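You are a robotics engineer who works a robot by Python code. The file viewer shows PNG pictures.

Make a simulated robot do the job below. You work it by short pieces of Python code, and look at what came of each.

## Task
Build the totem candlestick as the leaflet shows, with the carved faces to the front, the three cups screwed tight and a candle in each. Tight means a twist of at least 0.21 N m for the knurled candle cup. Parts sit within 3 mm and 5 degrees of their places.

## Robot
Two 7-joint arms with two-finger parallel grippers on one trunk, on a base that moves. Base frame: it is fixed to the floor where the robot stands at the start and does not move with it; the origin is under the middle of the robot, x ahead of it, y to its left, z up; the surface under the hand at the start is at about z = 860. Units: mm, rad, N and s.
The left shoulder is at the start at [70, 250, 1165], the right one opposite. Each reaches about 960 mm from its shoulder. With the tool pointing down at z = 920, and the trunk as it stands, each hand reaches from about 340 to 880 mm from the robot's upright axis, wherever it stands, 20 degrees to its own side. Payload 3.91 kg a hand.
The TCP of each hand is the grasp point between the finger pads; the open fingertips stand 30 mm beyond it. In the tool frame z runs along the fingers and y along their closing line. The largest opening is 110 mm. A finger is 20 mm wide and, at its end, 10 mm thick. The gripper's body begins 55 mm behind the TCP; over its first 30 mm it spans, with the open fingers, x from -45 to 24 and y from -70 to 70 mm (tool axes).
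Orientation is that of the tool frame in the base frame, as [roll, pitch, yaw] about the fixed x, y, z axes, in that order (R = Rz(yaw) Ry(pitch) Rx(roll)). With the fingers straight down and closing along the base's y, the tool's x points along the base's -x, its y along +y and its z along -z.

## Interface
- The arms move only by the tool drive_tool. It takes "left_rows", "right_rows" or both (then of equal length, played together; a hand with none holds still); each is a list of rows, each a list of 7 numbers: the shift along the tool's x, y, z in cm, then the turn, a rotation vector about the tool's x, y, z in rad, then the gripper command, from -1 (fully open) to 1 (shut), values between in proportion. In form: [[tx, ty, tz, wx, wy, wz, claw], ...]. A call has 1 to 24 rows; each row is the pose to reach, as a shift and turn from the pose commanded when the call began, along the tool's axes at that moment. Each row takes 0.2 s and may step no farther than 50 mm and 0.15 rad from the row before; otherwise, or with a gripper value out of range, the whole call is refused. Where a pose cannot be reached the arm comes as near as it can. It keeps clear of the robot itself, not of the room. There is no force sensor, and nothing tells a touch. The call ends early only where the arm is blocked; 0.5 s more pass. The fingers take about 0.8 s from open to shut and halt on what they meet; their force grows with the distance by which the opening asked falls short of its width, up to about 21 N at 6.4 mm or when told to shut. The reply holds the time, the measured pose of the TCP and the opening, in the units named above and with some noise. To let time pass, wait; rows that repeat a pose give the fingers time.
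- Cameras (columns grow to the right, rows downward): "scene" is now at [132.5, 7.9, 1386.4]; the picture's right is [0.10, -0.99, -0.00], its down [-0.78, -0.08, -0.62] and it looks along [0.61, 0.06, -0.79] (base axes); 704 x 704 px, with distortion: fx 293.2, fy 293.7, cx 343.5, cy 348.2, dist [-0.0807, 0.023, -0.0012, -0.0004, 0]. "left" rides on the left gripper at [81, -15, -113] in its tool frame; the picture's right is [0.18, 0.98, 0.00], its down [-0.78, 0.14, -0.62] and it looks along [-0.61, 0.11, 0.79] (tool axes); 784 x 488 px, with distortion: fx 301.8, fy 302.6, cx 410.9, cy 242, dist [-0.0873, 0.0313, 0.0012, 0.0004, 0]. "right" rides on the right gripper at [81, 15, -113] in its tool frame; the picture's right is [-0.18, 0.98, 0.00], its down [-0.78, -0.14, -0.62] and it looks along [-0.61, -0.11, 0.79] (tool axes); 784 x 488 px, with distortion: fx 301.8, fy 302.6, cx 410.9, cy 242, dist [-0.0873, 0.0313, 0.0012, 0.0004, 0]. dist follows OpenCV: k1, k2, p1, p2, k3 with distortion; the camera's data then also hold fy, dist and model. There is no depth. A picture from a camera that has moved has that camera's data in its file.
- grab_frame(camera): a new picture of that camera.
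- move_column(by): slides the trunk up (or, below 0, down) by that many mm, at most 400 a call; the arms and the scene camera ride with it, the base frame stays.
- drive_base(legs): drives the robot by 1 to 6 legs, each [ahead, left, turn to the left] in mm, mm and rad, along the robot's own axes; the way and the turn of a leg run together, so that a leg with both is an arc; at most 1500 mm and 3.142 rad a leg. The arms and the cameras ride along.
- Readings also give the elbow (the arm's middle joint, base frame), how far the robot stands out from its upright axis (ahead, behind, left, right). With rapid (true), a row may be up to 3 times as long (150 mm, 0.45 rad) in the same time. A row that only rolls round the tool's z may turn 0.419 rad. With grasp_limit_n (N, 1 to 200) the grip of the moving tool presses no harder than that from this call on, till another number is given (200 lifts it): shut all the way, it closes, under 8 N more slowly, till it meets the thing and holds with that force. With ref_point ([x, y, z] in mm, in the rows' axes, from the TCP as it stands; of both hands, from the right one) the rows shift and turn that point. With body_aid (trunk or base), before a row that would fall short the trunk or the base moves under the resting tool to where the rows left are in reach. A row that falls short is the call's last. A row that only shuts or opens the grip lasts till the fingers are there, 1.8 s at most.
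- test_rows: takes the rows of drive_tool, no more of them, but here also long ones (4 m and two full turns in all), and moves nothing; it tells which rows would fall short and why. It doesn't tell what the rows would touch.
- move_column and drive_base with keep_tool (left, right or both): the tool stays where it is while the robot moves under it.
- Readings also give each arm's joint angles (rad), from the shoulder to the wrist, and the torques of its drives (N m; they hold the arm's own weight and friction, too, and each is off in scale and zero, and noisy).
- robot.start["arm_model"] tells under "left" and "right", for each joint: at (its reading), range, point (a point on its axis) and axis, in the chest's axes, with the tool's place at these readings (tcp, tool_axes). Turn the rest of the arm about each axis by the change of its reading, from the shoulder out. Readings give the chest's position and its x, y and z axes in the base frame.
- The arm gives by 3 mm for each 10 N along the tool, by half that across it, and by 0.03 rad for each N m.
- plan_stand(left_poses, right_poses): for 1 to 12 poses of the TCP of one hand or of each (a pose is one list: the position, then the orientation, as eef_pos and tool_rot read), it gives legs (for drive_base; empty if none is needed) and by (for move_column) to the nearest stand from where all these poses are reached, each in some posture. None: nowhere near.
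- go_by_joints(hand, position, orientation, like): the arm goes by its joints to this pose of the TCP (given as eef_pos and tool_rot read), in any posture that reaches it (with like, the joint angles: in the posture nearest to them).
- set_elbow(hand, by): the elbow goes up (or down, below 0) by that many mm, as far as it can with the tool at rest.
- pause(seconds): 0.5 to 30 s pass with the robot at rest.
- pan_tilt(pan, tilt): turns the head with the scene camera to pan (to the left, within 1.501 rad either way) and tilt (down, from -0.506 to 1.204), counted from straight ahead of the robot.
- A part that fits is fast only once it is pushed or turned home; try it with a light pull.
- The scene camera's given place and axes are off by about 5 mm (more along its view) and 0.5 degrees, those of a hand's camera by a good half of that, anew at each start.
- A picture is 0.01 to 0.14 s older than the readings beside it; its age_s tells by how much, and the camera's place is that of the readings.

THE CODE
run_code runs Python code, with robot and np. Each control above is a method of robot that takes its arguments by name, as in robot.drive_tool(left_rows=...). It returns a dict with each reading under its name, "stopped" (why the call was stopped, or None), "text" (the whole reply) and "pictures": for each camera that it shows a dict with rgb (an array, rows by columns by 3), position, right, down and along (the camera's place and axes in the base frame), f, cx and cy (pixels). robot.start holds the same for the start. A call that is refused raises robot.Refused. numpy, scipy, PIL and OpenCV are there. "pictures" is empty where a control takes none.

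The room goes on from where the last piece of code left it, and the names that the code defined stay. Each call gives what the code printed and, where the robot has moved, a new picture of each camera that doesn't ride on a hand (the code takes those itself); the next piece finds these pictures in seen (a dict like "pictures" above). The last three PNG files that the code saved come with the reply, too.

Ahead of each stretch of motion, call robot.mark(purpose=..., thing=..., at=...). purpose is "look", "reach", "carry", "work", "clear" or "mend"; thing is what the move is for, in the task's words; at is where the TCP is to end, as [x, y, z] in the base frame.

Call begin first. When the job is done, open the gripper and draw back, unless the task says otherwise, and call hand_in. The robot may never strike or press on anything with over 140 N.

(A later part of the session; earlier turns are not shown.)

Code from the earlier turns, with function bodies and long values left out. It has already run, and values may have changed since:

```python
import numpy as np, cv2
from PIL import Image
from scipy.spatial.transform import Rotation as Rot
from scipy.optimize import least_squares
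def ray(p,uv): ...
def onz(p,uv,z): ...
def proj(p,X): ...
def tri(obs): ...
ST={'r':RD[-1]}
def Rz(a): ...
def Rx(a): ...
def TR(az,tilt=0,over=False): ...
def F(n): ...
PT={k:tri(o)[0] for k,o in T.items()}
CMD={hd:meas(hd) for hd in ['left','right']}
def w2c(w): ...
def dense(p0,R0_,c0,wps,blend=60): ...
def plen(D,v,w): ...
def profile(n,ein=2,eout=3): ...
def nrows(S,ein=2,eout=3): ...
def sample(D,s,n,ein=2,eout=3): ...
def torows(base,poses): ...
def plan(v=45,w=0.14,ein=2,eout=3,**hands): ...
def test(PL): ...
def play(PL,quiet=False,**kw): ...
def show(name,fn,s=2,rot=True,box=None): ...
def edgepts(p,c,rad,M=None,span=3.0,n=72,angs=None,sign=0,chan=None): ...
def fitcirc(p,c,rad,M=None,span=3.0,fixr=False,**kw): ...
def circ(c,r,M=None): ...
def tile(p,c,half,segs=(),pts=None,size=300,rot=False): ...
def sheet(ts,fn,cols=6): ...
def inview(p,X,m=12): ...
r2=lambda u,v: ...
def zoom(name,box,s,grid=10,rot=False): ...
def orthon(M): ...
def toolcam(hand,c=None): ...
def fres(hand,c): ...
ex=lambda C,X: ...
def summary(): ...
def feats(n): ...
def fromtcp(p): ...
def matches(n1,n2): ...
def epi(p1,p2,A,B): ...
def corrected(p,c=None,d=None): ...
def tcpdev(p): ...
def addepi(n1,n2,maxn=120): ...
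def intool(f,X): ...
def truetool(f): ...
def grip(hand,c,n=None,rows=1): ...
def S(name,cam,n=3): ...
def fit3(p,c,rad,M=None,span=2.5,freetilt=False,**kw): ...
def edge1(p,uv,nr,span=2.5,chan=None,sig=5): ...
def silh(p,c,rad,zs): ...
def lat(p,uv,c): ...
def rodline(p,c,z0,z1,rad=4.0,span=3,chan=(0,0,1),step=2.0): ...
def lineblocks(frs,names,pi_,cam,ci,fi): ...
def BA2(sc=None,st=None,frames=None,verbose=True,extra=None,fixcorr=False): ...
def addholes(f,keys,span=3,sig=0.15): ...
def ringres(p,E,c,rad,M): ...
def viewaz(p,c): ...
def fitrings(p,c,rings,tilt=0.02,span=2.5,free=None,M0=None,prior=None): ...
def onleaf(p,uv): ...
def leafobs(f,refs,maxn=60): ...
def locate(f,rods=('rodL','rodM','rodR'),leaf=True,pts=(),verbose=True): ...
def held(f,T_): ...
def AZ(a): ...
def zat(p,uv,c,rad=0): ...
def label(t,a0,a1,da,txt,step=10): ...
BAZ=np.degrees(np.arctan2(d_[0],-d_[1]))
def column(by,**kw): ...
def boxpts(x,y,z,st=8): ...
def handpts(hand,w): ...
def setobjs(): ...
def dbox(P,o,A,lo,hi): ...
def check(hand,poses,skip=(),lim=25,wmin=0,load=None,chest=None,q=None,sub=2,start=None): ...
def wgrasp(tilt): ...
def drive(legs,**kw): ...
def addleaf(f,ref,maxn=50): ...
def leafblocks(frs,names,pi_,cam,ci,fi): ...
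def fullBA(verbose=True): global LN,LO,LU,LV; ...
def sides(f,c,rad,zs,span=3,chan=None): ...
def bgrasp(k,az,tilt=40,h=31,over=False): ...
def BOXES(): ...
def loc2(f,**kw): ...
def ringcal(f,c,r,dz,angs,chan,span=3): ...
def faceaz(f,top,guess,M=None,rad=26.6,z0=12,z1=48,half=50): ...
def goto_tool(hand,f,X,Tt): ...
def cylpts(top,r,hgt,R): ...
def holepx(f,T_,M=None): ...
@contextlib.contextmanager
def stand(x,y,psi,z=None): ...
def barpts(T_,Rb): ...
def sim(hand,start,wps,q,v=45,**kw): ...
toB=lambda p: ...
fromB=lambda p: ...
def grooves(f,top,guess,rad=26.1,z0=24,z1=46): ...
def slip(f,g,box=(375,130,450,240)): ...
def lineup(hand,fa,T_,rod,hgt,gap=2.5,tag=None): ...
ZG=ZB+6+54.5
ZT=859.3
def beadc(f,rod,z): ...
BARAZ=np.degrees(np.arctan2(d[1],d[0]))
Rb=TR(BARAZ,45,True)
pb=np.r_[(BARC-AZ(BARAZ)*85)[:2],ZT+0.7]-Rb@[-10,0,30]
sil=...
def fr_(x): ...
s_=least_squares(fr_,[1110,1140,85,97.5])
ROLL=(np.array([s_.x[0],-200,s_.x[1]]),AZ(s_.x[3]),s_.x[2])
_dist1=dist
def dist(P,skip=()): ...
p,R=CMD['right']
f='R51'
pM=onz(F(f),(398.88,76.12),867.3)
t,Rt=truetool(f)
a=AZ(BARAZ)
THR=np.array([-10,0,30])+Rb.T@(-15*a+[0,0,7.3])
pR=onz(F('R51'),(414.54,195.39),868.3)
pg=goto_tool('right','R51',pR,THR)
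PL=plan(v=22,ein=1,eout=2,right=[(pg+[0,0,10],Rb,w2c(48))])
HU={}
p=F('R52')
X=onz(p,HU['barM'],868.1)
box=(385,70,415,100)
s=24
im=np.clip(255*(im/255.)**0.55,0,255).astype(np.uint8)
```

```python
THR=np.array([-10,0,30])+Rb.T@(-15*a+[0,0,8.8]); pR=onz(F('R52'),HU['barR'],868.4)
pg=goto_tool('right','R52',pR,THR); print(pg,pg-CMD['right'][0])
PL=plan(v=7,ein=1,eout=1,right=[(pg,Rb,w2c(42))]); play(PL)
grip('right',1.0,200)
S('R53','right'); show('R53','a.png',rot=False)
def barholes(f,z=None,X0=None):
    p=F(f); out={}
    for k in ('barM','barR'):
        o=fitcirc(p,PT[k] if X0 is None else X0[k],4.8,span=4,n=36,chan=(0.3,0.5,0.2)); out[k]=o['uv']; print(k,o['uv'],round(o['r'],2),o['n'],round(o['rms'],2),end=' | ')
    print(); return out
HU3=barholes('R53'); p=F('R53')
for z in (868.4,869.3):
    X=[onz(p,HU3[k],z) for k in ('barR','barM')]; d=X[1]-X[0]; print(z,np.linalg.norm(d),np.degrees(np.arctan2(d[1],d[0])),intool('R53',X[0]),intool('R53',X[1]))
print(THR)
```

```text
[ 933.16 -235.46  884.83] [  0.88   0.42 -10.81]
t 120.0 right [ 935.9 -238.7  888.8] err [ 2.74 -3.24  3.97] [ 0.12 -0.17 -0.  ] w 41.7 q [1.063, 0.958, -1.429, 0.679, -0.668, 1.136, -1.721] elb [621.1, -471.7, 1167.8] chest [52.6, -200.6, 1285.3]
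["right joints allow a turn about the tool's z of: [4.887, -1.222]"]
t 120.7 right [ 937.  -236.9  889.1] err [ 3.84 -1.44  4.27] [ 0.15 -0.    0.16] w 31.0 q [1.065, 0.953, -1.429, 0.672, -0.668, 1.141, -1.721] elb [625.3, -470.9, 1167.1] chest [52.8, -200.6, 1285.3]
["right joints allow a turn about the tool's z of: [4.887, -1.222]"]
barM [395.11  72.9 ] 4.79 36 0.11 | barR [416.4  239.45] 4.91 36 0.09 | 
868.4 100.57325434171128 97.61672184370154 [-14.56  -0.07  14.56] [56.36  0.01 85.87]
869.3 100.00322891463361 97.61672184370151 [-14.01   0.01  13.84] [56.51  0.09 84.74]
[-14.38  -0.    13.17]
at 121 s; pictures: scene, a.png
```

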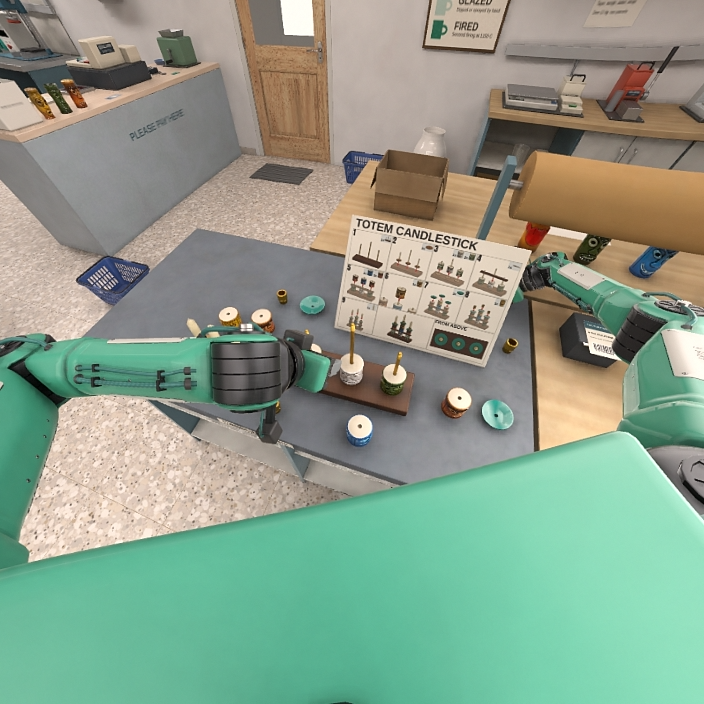

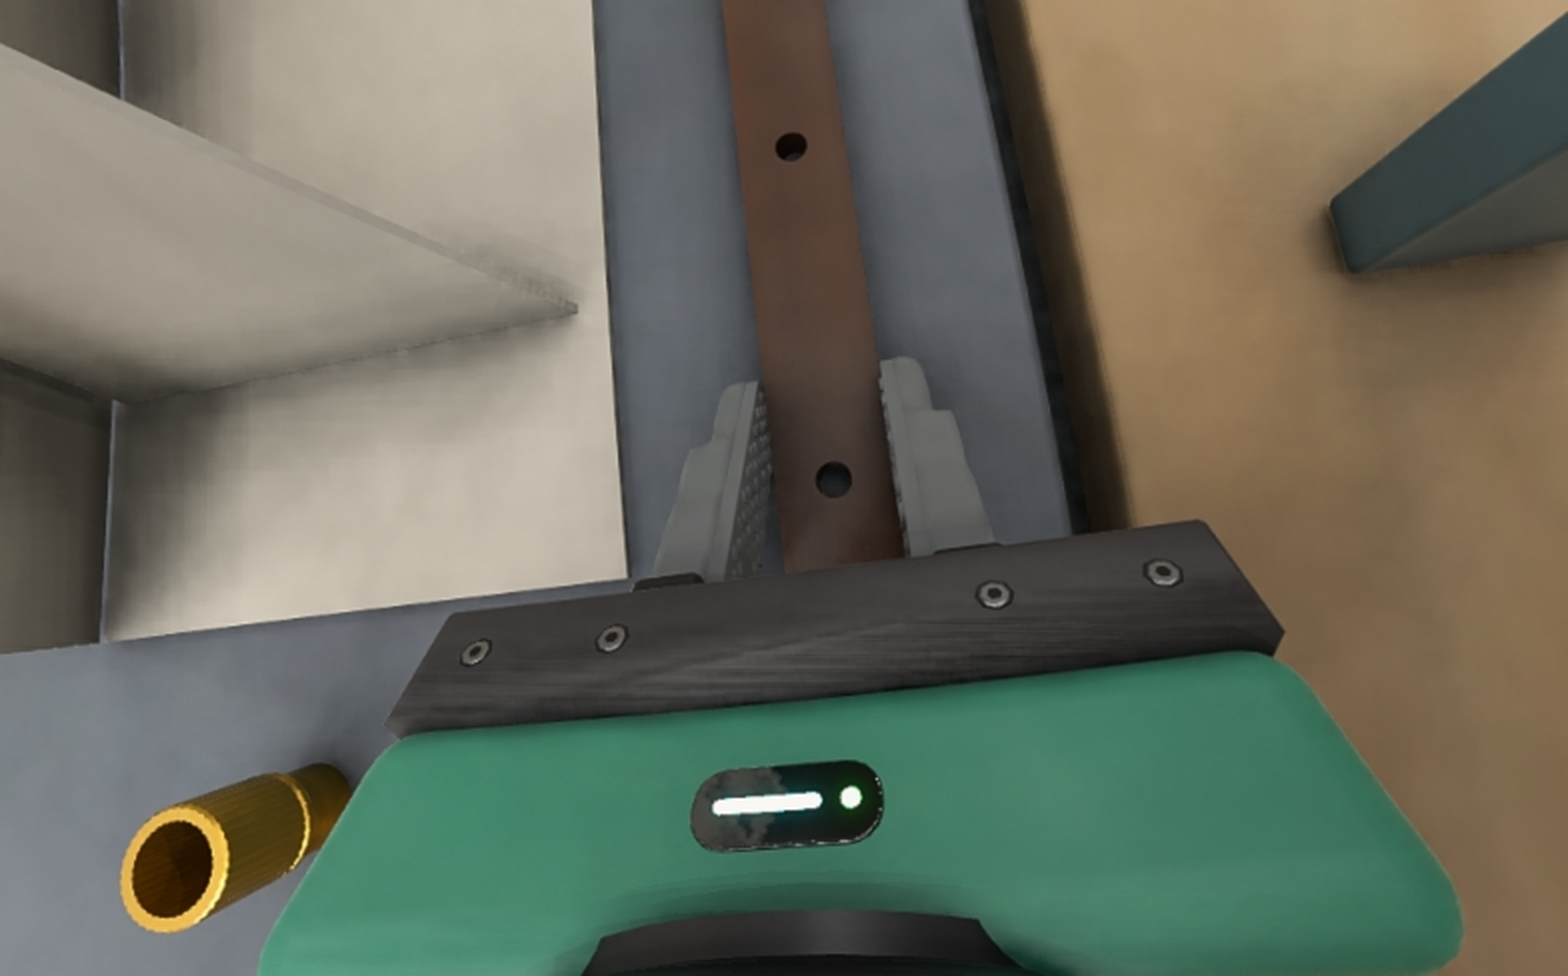

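```python
p=F('R53'); X=[onz(p,HU3[k],869.4) for k in ('barR','barM')]; TBR,TBM=intool('R53',X[0]),intool('R53',X[1])
t,Rt=truetool('R53'); ay=(TBM-TBR)/np.linalg.norm(TBM-TBR); az_=Rt.T@[0,0,1]; RBT=np.c_[np.cross(ay,az_),ay,az_]   # bar axes in the tool: x across, y along (to the left), z up
BARP=boxpts((-15.5,15.5),(-132,132),(-10,0),8)@RBT.T+TBM
Rp=Rz(BAZ)@RBT.T; print(np.degrees(Rot.from_matrix(Rp@TR(90+BAZ,45,True).T).as_rotvec()))
Rp=Rz(90+BAZ-97.62)@Rb
ph=PT['rodM top']+[0,0,10+18]-Rp@TBM-[2.5,-1,3]; print(ph)
p0,R0_=CMD['right']
robot.mark(purpose='carry',thing='crossbar',at=list(map(float,PT['rodM top']*[1,1,0]+[0,0,ZG+10]-Rp@TBM)))
lift=p0+[-4,0,40]
wps=[(p0+[-50,-10,170],Rb,None,80),(p0+[-75,0,315],Rb,None,110),(ph+[150,-25,75],Rp,None,120),(ph,Rp)]
sim('right',(lift,Rb,1.0),wps,ST['r']['right_joint angles'],load=BARP,lim=60)
play(plan(v=14,ein=2,eout=1,right=[(lift,Rb)]))
S('R54','right'); HU4=barholes('R54',X0={'barR':held('R54',TBR),'barM':held('R54',TBM)}); print({k:HU4[k]-HU3[k] for k in HU4}); show('R54','a.png',rot=False)
```

```text
[0.15 0.01 0.04]
[ 509.69  -88.59 1127.08]
right ik err 0.0 q [ 1.43  1.32 -1.5   2.43 -1.69  0.77  0.06] elbow [ 586. -588. 1269.] | body-leaflet -0@4, load-leaflet 14@6, load-rodM 15@17, finger-leaflet 15@6, load-gussetR 36@7, finger-gussetR 37@8, load-table 42@0, load-gussetL 42@8, finger-table 44@0, wrist-leaflet 45@3, load-plate 55@0, body-gussetR 57@10, finger-plate 60@0
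   rows 18 elbow z min 1195
t 122.1 right [ 931.4 -237.1  929.7] err [ 2.24 -1.64  4.87] [-0.02  0.01 -0.03] w 31.0 q [1.145, 1.04, -1.492, 0.822, -0.674, 1.112, -1.635] elb [619.7, -497.6, 1194.9] chest [54.6, -199.3, 1284.2]
["right joints allow a turn about the tool's z of: [4.887, -1.396]"]
barM [395.09  72.83] 4.69 28 0.12 | barR [416.73 239.79] 5.07 19 0.07 | 
{'barM': array([-0.03, -0.07]), 'barR': array([0.32, 0.34])}
at 122 s; pictures: scene, a.png
```

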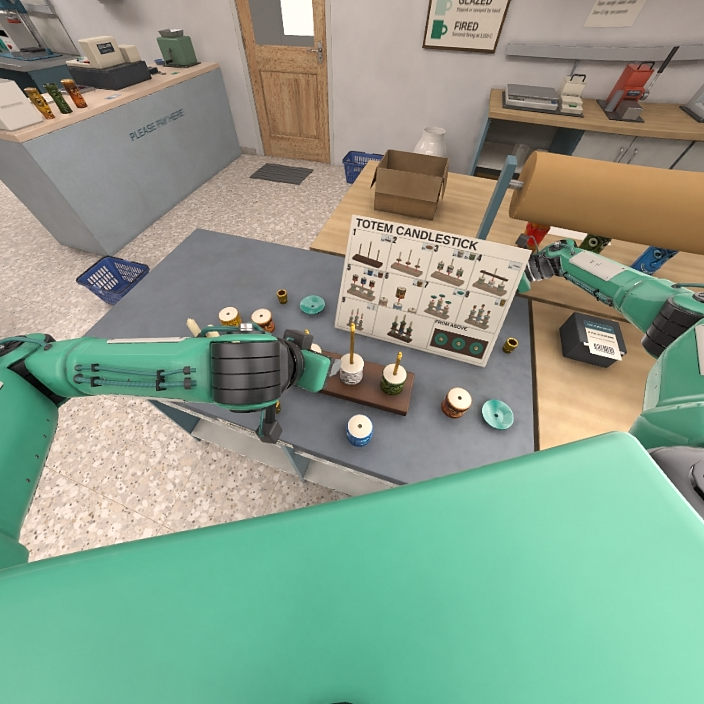

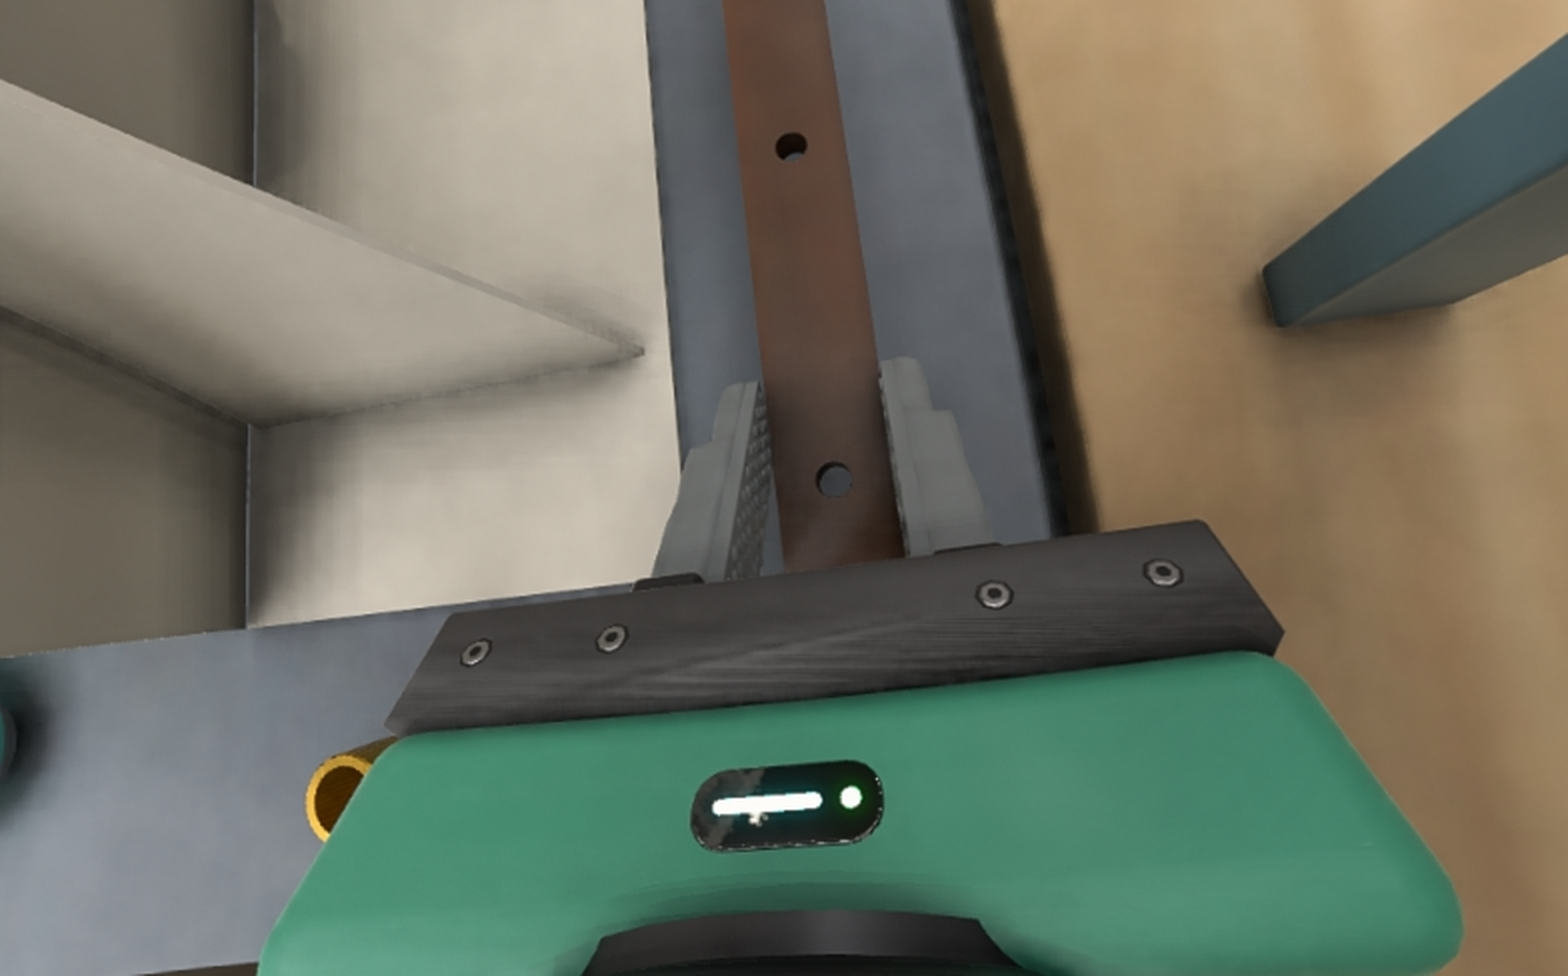

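```python
st_=(CMD['right'][0],Rb,1.0); q0=ST['r']['right_joint angles']
for A,B,C in [([-15,-55,150],[-25,-70,345],[170,-50,105]),([-20,-80,160],[-35,-90,350],[170,-50,110]),([-15,-40,150],[-20,-40,360],[170,-40,115]),([-20,-70,160],[-25,-80,335],[200,-70,105])]:
    wps=[(p0+A,Rb,None,80),(p0+B,Rb,None,100),(ph+C,Rp,None,120),(ph,Rp)]
    sim('right',st_,wps,q0,load=BARP,lim=52,sub=4,skip=('table','plate'))
```

```text
right ik err 0.0 q [ 1.48  1.32 -1.55  2.44 -1.69  0.76  0.06] elbow [ 587. -587. 1273.] | load-rodM 15@19, body-roll 46@3, body-leaflet 50@3, load-gussetR 52@9, load-leaflet 52@6
   rows 20 elbow z min 1199
right ik err 0.0 q [ 1.46  1.32 -1.53  2.44 -1.69  0.76  0.06] elbow [ 587. -587. 1271.] | load-rodM 15@19, load-leaflet 43@6, body-roll 51@3
   rows 20 elbow z min 1199
right ik err 0.0 q [ 1.5   1.32 -1.58  2.44 -1.69  0.75  0.07] elbow [ 587. -587. 1275.] | load-rodM 15@19, body-leaflet 35@4, body-roll 44@3
   rows 20 elbow z min 1199
right ik err 0.0 q [ 1.47  1.32 -1.54  2.44 -1.69  0.76  0.06] elbow [ 587. -587. 1272.] | load-rodM 15@19, load-leaflet 48@6, load-gussetR 50@9, body-roll 50@3
   rows 20 elbow z min 1199
at 122 s; pictures: none, as the robot has not moved
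```

```python
A,B,C=([-18,-65,155],[-25,-75,340],[190,-60,105])
PL=plan(v=42,ein=3,eout=4,right=[(p0+A,Rb,None,80),(p0+B,Rb,None,100),(ph+C,Rp,None,120),(ph,Rp)])
check('right',PL['right'],load=BARP,lim=52,sub=3,skip=('table','plate')); n,tx=test(PL); print(n,tx)
if 'every row' in tx:
    play(PL)
    S('R55','right'); S('L55','left'); S('S55','scene')
    show('R55','a.png',rot=False); show('L55','b.png'); show('S55','c.png',s=6,rot=False,box=(270,270,470,430))
```

```text
right ik err 0.0 q [ 1.47  1.32 -1.55  2.44 -1.69  0.76  0.06] elbow [ 587. -587. 1272.] | load-rodM 15@21, body-roll 48@4, load-leaflet 49@7, load-gussetR 50@11
22 every row is in reach
t 127.6 right [ 512.8  -88.6 1129.4] err [ 3.11 -0.01  2.32] [-0.35 -0.12 -0.23] w 31.0 q [1.438, 1.33, -1.52, 2.436, -1.689, 0.764, 0.052] elb [582.7, -589.7, 1279.0] chest [51.9, -199.7, 1290.4]
["right joints allow a turn about the tool's z of: [2.967, -2.967]"]
at 128 s; pictures: scene, a.png, b.png, c.png
```

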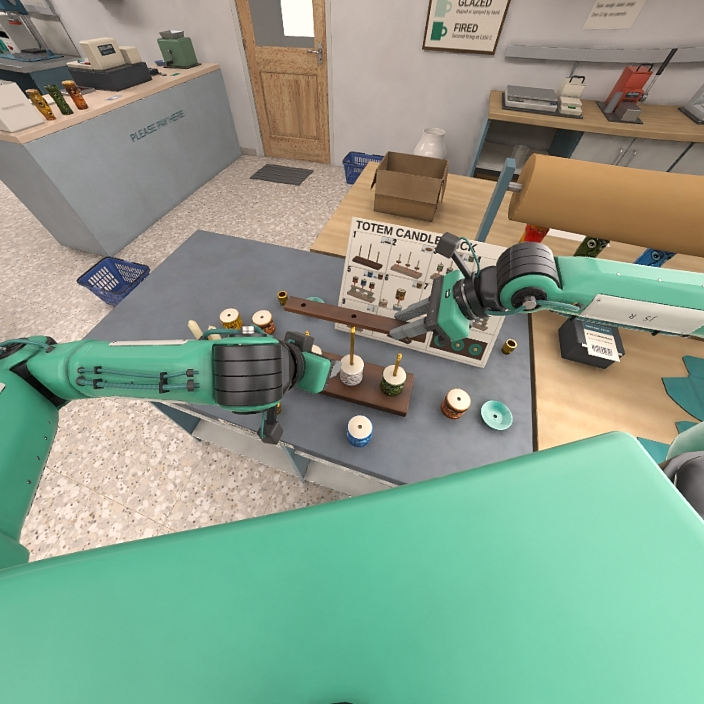

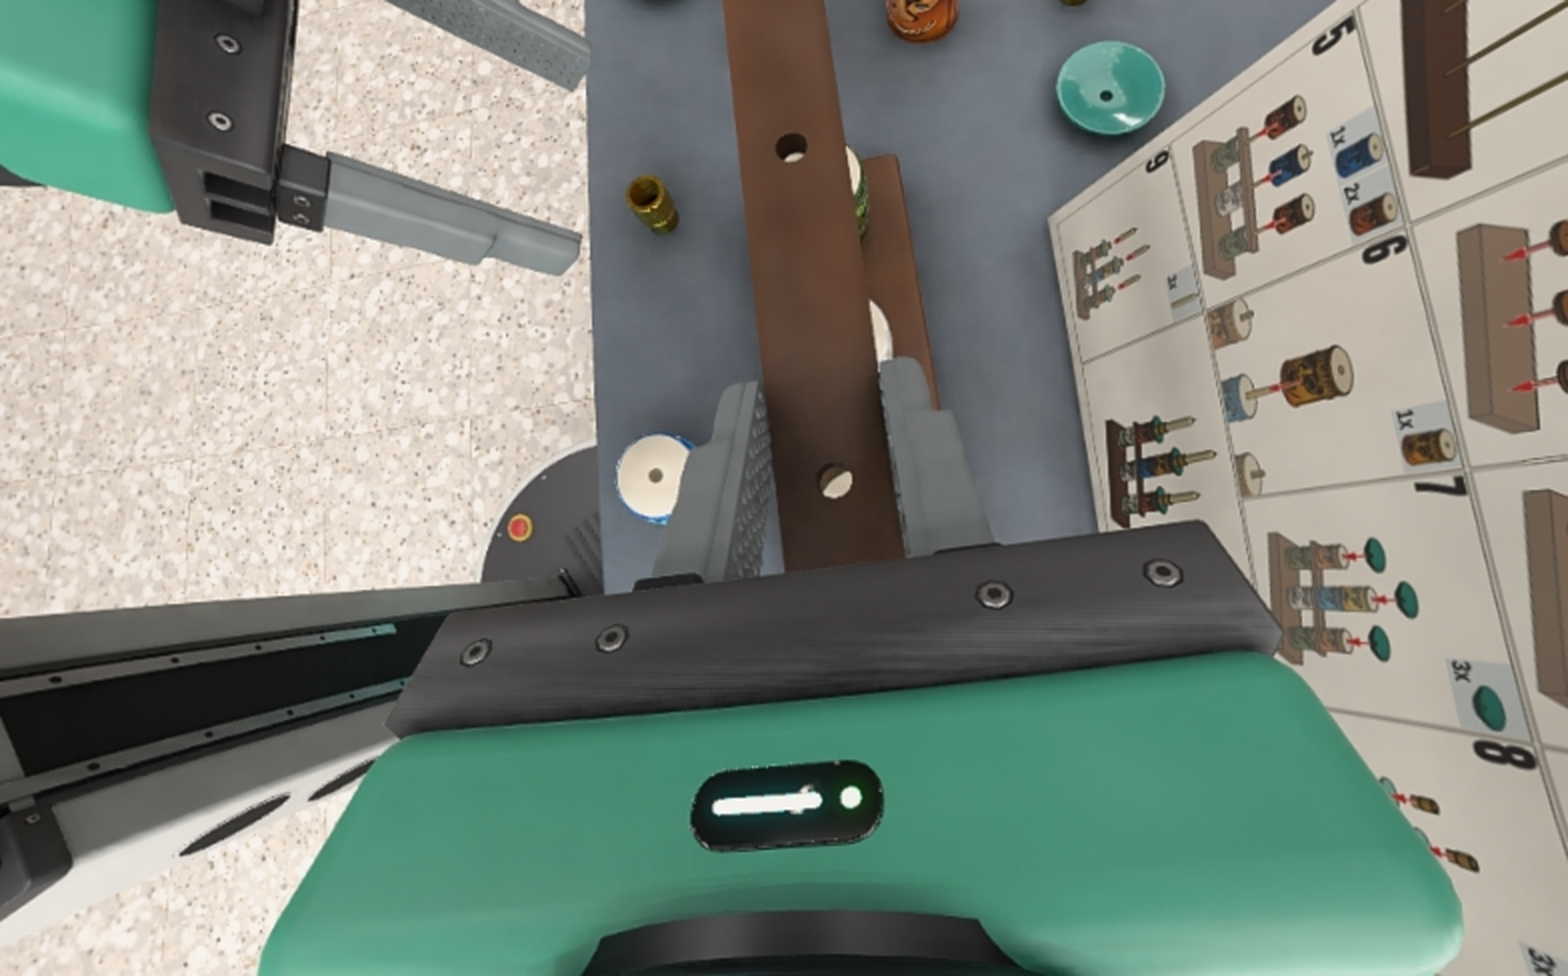

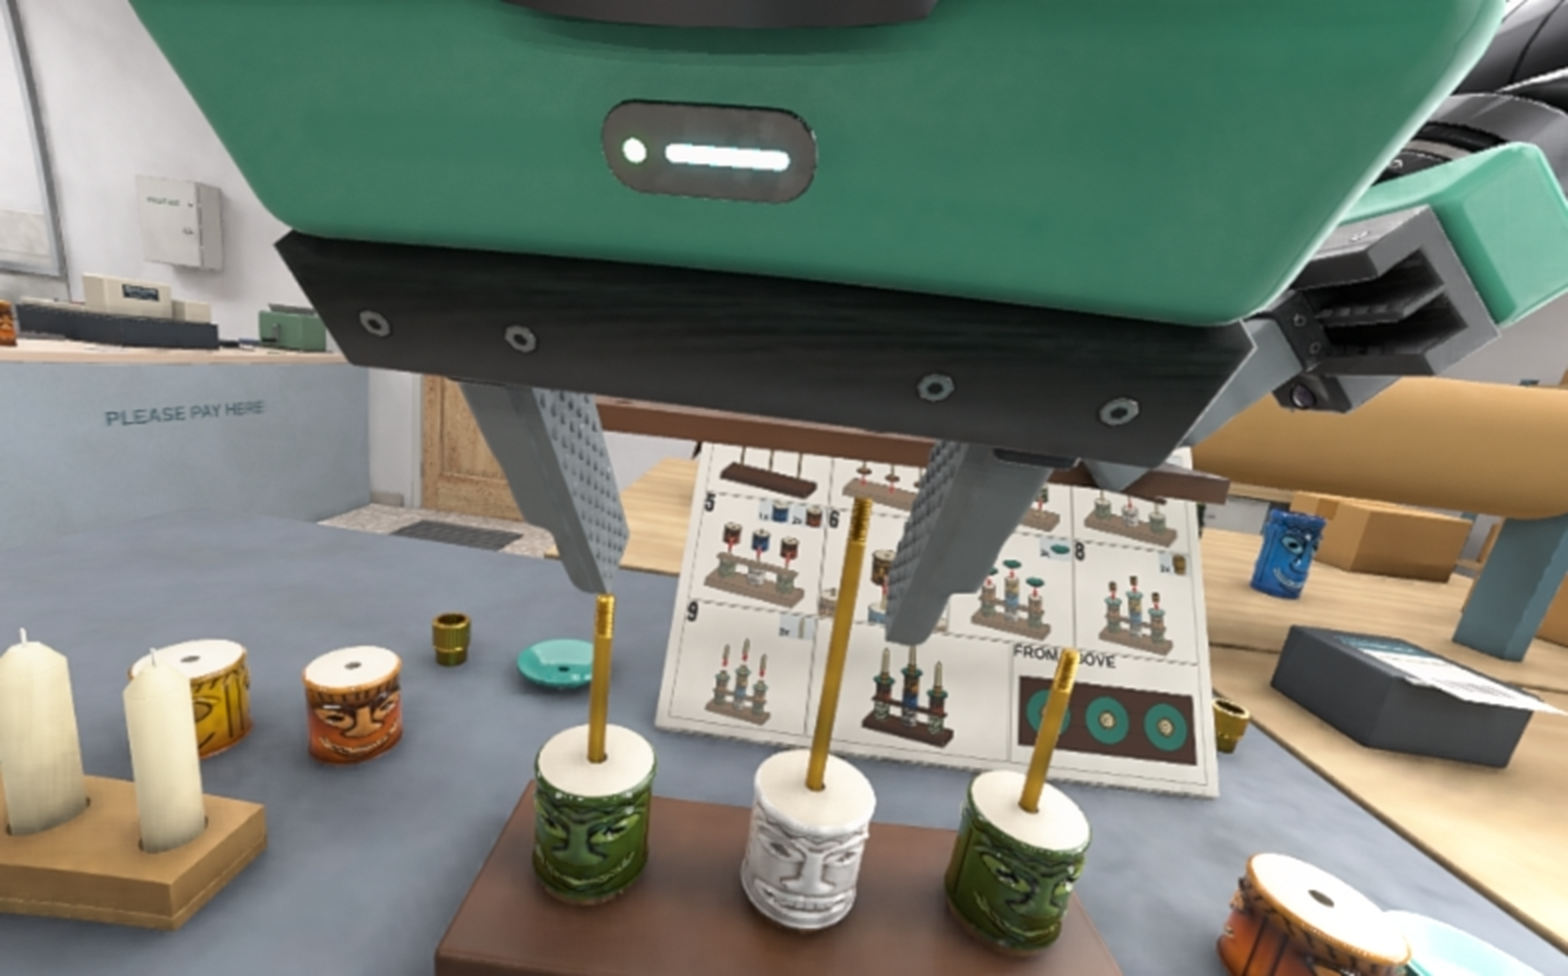

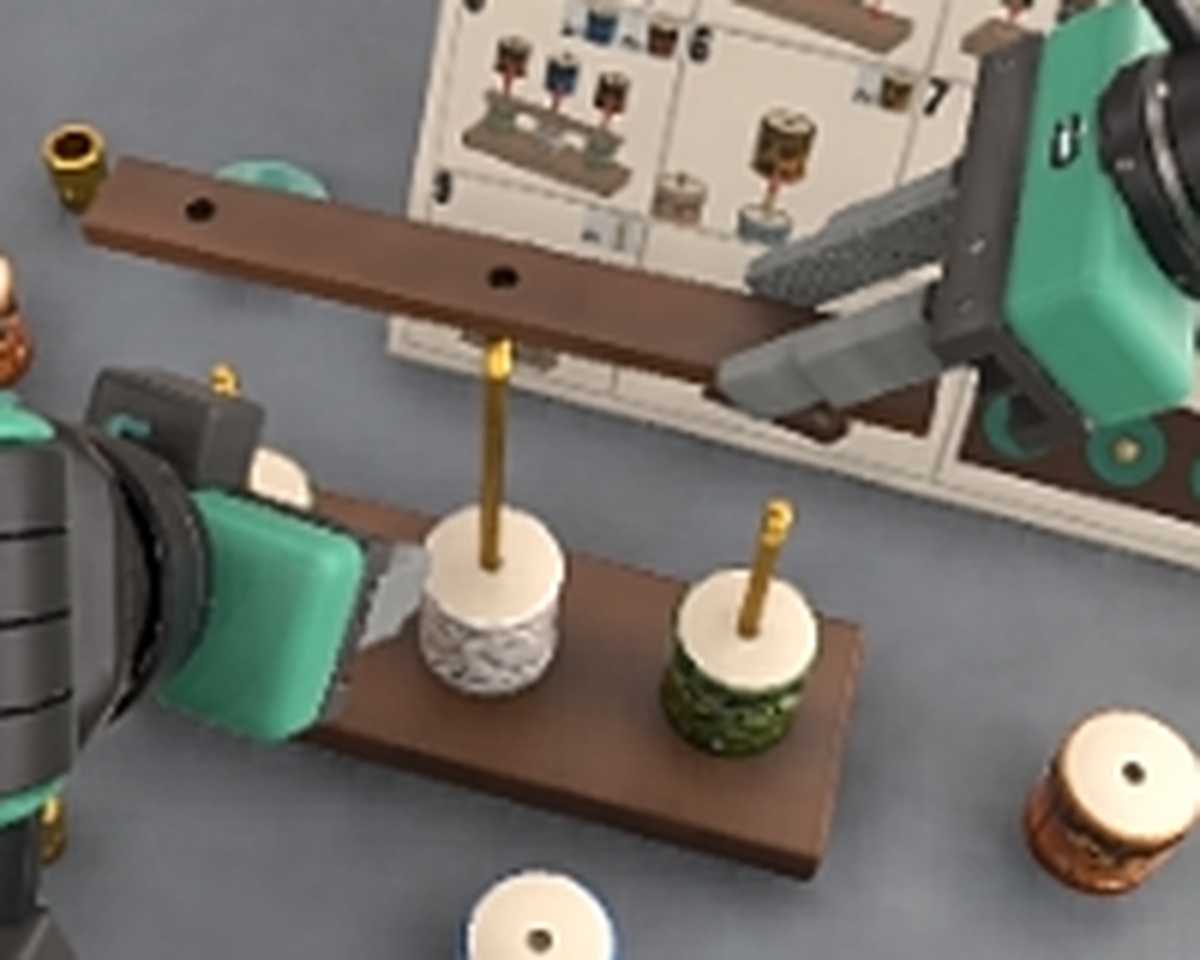

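```python
print([k for k in PT if not k.startswith('lf')][:60])
def knownpts(f,keys,span=3):
    p=F(f); out=[]
    for k in keys:
        if not inview(p,PT[k],8): continue
        cup=k.startswith('cup'); r0=10.05 if cup else 4.45
        o=fitcirc(p,PT[k],r0,span=span if f[0]!='S' else 1.2,n=72 if cup else 36,chan=(0.5,0.5,0) if cup else (0.3,0.5,0.2))
        if o and o['n']>(50 if cup else 26) and o['rms']<0.22 and abs(o['r']/r0-1)<0.17: out.append((PT[k],o['uv'],0.35 if cup else 0.2)); print(k,(o['uv']-proj(p,PT[k])).round(2),end=' | ')
    print(); return out
```

```text
['redL top', 'yellow top', 'dishL1 hole', 'cupL1 top', 'rodL base', 'rodL top', 'rodM base', 'rodM top', 'rodR base', 'rodR top', 'redR top', 'green1 top', 'blue top', 'washer1', 'washer2', 'dishR hole', 'cupR top', 'leaf BL', 'leaf BR', 'leaf TL', 'base farL', 'base farR', 'base nearR', 'base nearL', 'candle3 tip', 'candle2 tip', 'white top', 'dishL2 hole', 'cupM top', 'green2 top', 'washer3', 'pl0', 'pl1', 'pl2', 'barL', 'barM', 'barR']
at 128 s; pictures: none, as the robot has not moved
```

```python
KN=['blue top','cupM top','dishL1 hole','redR top','redL top','cupL1 top','dishR hole','yellow top','dishL2 hole']
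TBL=2*TBM-TBR
def barmeas(n,sc=True):
    fr,fl,fs=f'R{n}',f'L{n}',f'S{n}'
    locate(fr,rods=(),pts=knownpts(fr,KN))
    t,Rt=truetool(fr); M=Rt@RBT; print('bar lean (about x, y) and yaw err',np.degrees(Rot.from_matrix(M@Rz(-BAZ)).as_rotvec()))
    for k,T_ in (('rodL',TBL),('rodM',TBM),('rodR',TBR)): print(k,held(fr,T_)-PT[k+' top']-[0,0,10])
    o=fitcirc(F(fr),held(fr,TBM),4.8,M,span=2,n=36,chan=(0.3,0.5,0.2)); print('hole M px',o['uv']-HU3['barM'],o['n'])
    if sc:
        locate(fs,pts=knownpts(fs,KN)); p=F(fs)
        for k,T_ in (('rodL',TBL),('rodM',TBM)):
            X=held(fr,T_); o=fitcirc(p,X,4.8,M,span=1.5,n=36,chan=(0.3,0.5,0.2))
            if o: print('scene',k,(o['uv']-proj(p,X)).round(2),o['c']-PT[k+' top']-[0,0,10],round(o['r'],2),o['n'])
    locate(fl); p=F(fl); c=held(fr,TBM); out=[]
    for zz in (-10,):
        ys=np.arange(-125,126,10.); P=c+np.c_[np.full(len(ys),-15.5),ys,np.full(len(ys),zz)]@M.T; uv=proj(p,P); nr=proj(p,P-[0,0,1])-uv; sc_=np.linalg.norm(nr,axis=1)
        t_,g,ok=edge1(p,uv,nr/sc_[:,None],2.5,(0.3,0.4,0.3)); print('left cam: lower edge is lower by',[(int(y),round(float(x),1)) for y,x,k_,g_ in zip(ys,t_/sc_,ok,g) if k_ and g_>15])
    return t,Rt
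barmeas(55)
```

```text
blue top [-0.39 -1.21] | cupM top [ 0.07 -0.85] | dishL1 hole [ 0.06 -0.42] | 
R55 leaf 126 0.06 {} vs tcp [ 0.01 -0.01  0.06] [ 0.13 -1.   -0.73] sd [0.24 0.22 0.15]
bar lean (about x, y) and yaw err [-0.5  -0.14 -0.33]
rodL [ 1.72  0.13 70.15]
rodM [ 1.07 -0.09 15.97]
rodR [ 0.43 -0.33 71.86]
hole M px [0.03 0.17] 28
blue top [-0.18 -0.16] | redR top [-0.14 -0.03] | redL top [-0.09 -0.05] | cupL1 top [-0.22  0.02] | dishR hole [0.07 0.17] | yellow top [-0.13 -0.07] | 
S55 leaf 11 0.05 {} vs tcp [-0.01 -0.   -0.01] [ 0.05 -0.17 -0.04] sd [0.23 0.23 0.24]
scene rodL [ 0.08 -0.16] [ 2.14  0.2  70.15] 4.6 36
scene rodM [ 0.24 -0.23] [ 1.78 -0.24 15.97] 4.28 36
L55 leaf 94 0.05 {'rodL': (29, 0.03), 'rodM': (58, -0.02), 'rodR': (17, -0.04)} vs tcp [-0.06  0.03 -0.15] [-0.83  1.19 -0.14] sd [0.16 0.12 0.31]
left cam: lower edge is lower by [(-115, -0.7), (-105, 1.5), (-95, 0.1), (-85, -0.6), (-75, -0.9), (-65, -0.9), (-15, -0.8), (-5, -0.7), (5, -0.7), (15, -0.9), (25, -1.0), (35, -0.8), (45, -0.8), (55, -0.7), (65, -0.8), (75, -1.0), (85, -0.8), (95, -0.7), (105, 0.0)]
at 128 s; pictures: none, as the robot has not moved
```

```python
def adjust(hand,T_,dX,rv=(0,0,0)):
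    "new command: the tool point T_ shifts by dX and the tool turns by rv (deg, base axes) about it"
    p,R=CMD[hand]; R2=Rot.from_rotvec(np.radians(rv)).as_matrix()@R; return p+R@T_+dX-R2@T_,R2
p1,R1=adjust('right',TBM,np.array([-1.25,0.1,-13.2]),(0.45,0.1,0.33))
play(plan(v=9,ein=1,eout=1,right=[(p1,R1)]))
S('R56','right'); S('L56','left'); S('S56','scene'); barmeas(56)
show('L56','b.png',s=4,box=(150,100,520,320)); show('S56','c.png',s=6,rot=False,box=(270,270,470,430))
```

```text
t 128.6 right [ 511.9  -89.1 1115.2] err [ 2.86 -0.55  2.12] [-0.21 -0.25  0.06] w 31.0 q [1.405, 1.332, -1.536, 2.433, -1.724, 0.73, 0.038] elb [581.3, -591.7, 1271.3] chest [51.9, -199.6, 1290.4]
["right joints allow a turn about the tool's z of: [2.967, -2.967]"]
blue top [-0.34 -0.79] | cupM top [-0.22 -0.26] | dishL1 hole [-0.65 -0.26] | 
R56 leaf 129 0.08 {} vs tcp [ 0.01 -0.02 -0.01] [ 0.36 -1.06  0.25] sd [0.23 0.19 0.14]
bar lean (about x, y) and yaw err [ 0.09 -0.18  0.23]
rodL [-0.8  -0.51 58.92]
rodM [-0.48 -0.57  3.74]
rodR [-0.17 -0.66 58.64]
hole M px [0.08 0.21] 27
blue top [-0.2 -0.1] | redR top [-0.15 -0.03] | redL top [-0.11 -0.03] | cupL1 top [-0.23  0.01] | dishR hole [0.08 0.18] | yellow top [-0.11 -0.09] | 
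S56 leaf 11 0.05 {} vs tcp [-0.01 -0.   -0.01] [ 0.09 -0.16 -0.07] sd [0.23 0.23 0.24]
scene rodL [-0.08 -0.19] [-0.44 -0.12 58.92] 4.61 36
scene rodM [ 0.1 -0.2] [ 0.03 -0.53  3.75] 4.2 36
L56 leaf 94 0.05 {'rodL': (27, 0.04), 'rodM': (58, -0.03), 'rodR': (16, -0.04)} vs tcp [-0.06  0.03 -0.15] [-0.7   1.16 -0.21] sd [0.16 0.12 0.31]
left cam: lower edge is lower by [(-125, -0.7), (-115, -0.5), (-105, -0.7), (-85, 1.2), (-75, -0.5), (-65, -0.5), (15, -0.6), (45, 1.2), (55, 0.1), (65, -0.8), (75, -0.7), (85, -0.7), (95, -0.7)]
at 129 s; pictures: scene, b.png, c.png
```

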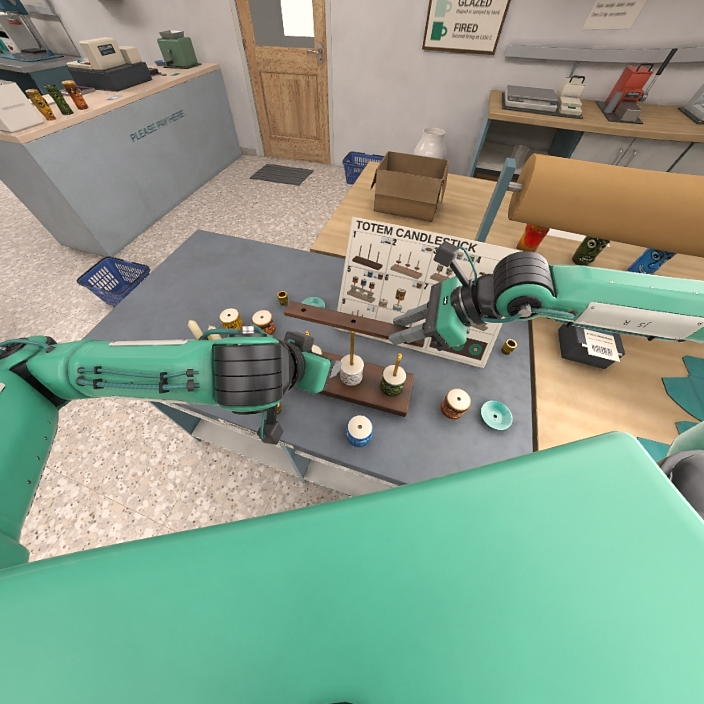

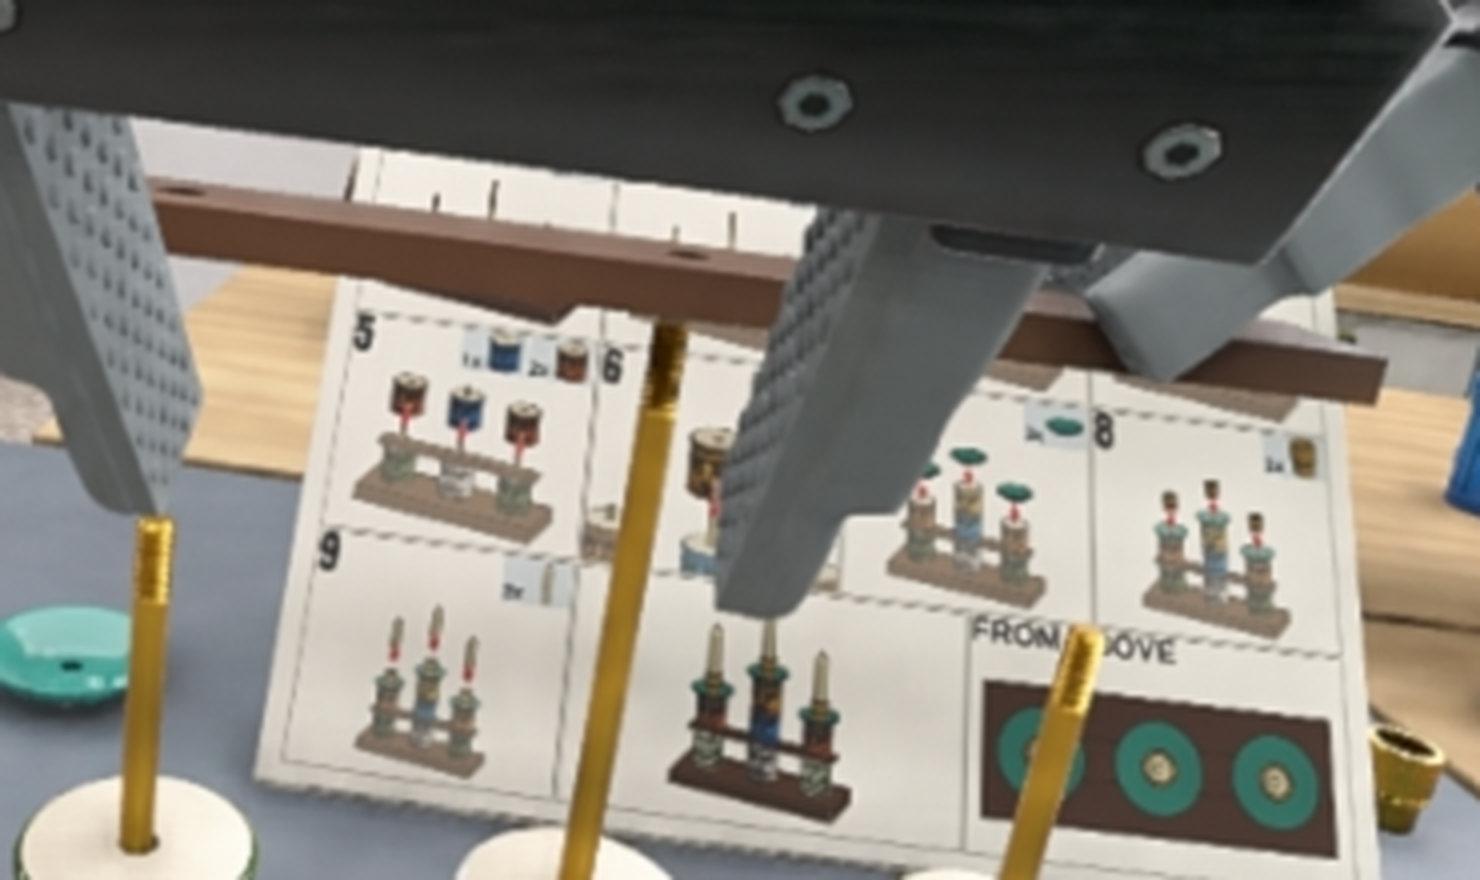

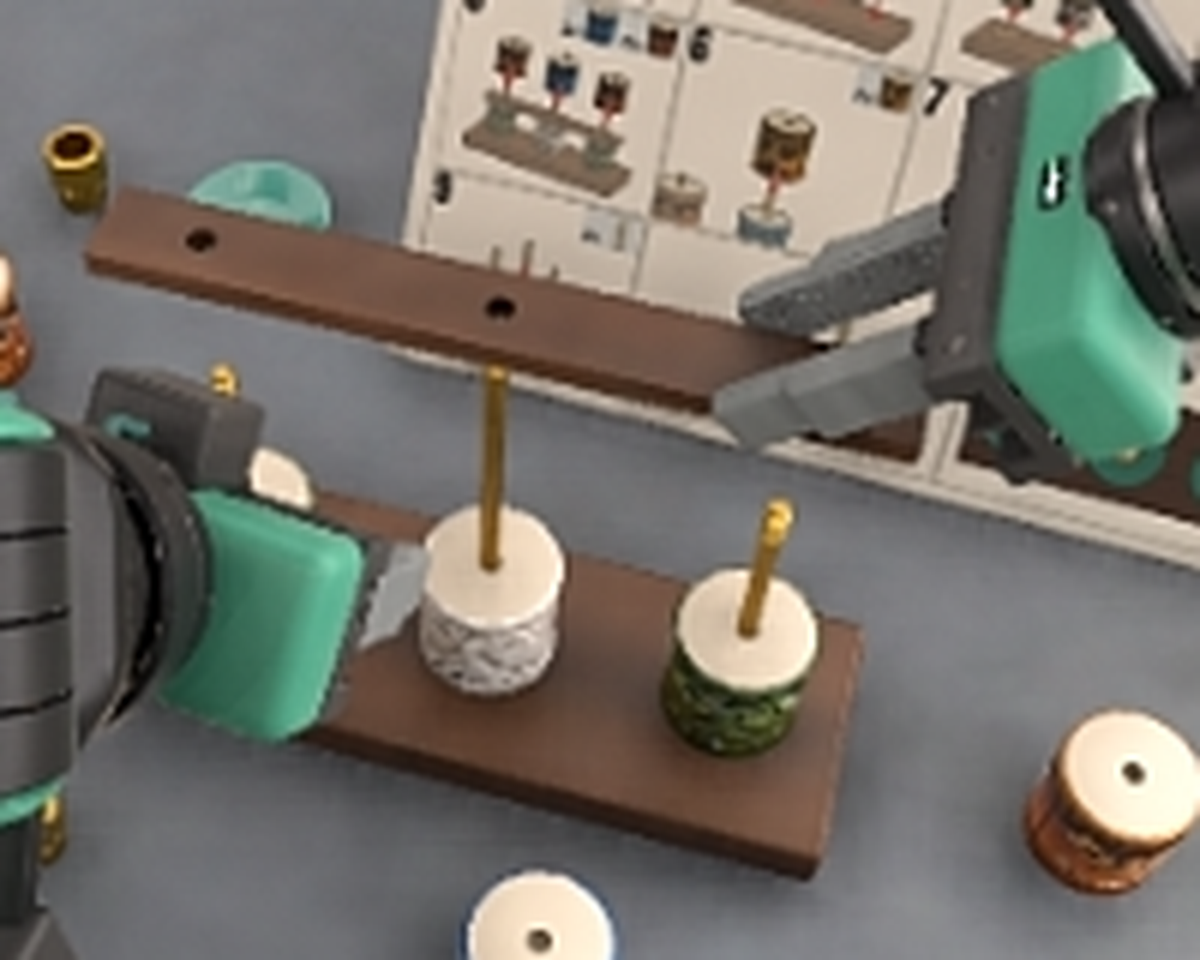

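```python
p1,R1=adjust('right',TBM,np.array([0.25,0.45,-2]),(0,0,-0.1))
play(plan(v=4.5,ein=1,eout=1,right=[(p1,R1,None,2),(p1+[0,0,-12],R1)]))
S('R57','right'); S('L57','left'); S('S57','scene'); barmeas(57)
show('L57','b.png',s=4,box=(150,100,520,320)); show('R57','a.png',s=4,rot=False,box=(300,20,520,290))
```

```text
t 129.8 right [ 513.7  -87.9 1102. ] err [4.58 0.22 2.92] [-0.22 -0.25  0.16] w 31.0 q [1.372, 1.326, -1.552, 2.424, -1.768, 0.705, 0.04] elb [583.6, -586.2, 1273.3] chest [52.0, -199.6, 1290.4]
["right joints allow a turn about the tool's z of: [2.967, -2.967]"]
blue top [ 0.03 -1.64] | cupM top [-0.04 -1.61] | dishL1 hole [ 0.46 -1.72] | 
R57 leaf 136 0.08 {} vs tcp [-0.01 -0.01 -0.02] [-0.83 -1.53 -1.58] sd [0.21 0.18 0.13]
bar lean (about x, y) and yaw err [ 0.07 -0.17  0.22]
rodL [-0.16  0.18 43.83]
rodM [  0.13   0.12 -11.32]
rodR [ 0.42  0.02 43.6 ]
hole M px [-0.1  -0.13] 27
blue top [-0.23 -0.06] | dishL1 hole [-0.29 -0.27] | redR top [-0.15 -0.  ] | redL top [-0.09 -0.02] | cupL1 top [-0.23  0.04] | dishR hole [0.07 0.2 ] | yellow top [-0.13 -0.05] | 
S57 leaf 13 0.05 {'rodR': (25, -0.04)} vs tcp [-0.01 -0.01 -0.01] [ 0.13 -0.13 -0.08] sd [0.23 0.21 0.24]
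scene rodL [ 0.01 -0.13] [ 0.13  0.34 43.83] 4.17 36
scene rodM [ 0.13 -0.47] [  1.3    0.39 -11.32] 6.82 17
L57 leaf 87 0.05 {'rodL': (27, 0.03), 'rodM': (58, -0.03), 'rodR': (16, -0.04)} vs tcp [-0.06  0.03 -0.15] [-0.86  1.24 -0.2 ] sd [0.16 0.12 0.31]
left cam: lower edge is lower by [(-125, 0.0), (-115, -0.7), (-105, -0.6), (-95, -0.6), (-85, -0.6), (-75, -0.7), (-65, -0.9), (-55, -0.6), (-5, -0.7), (15, -0.6), (25, -0.6), (35, -0.5), (45, -0.6), (55, -0.7), (65, -0.5), (75, -0.6), (85, -0.7), (105, 1.0)]
at 130 s; pictures: scene, b.png, a.png
```

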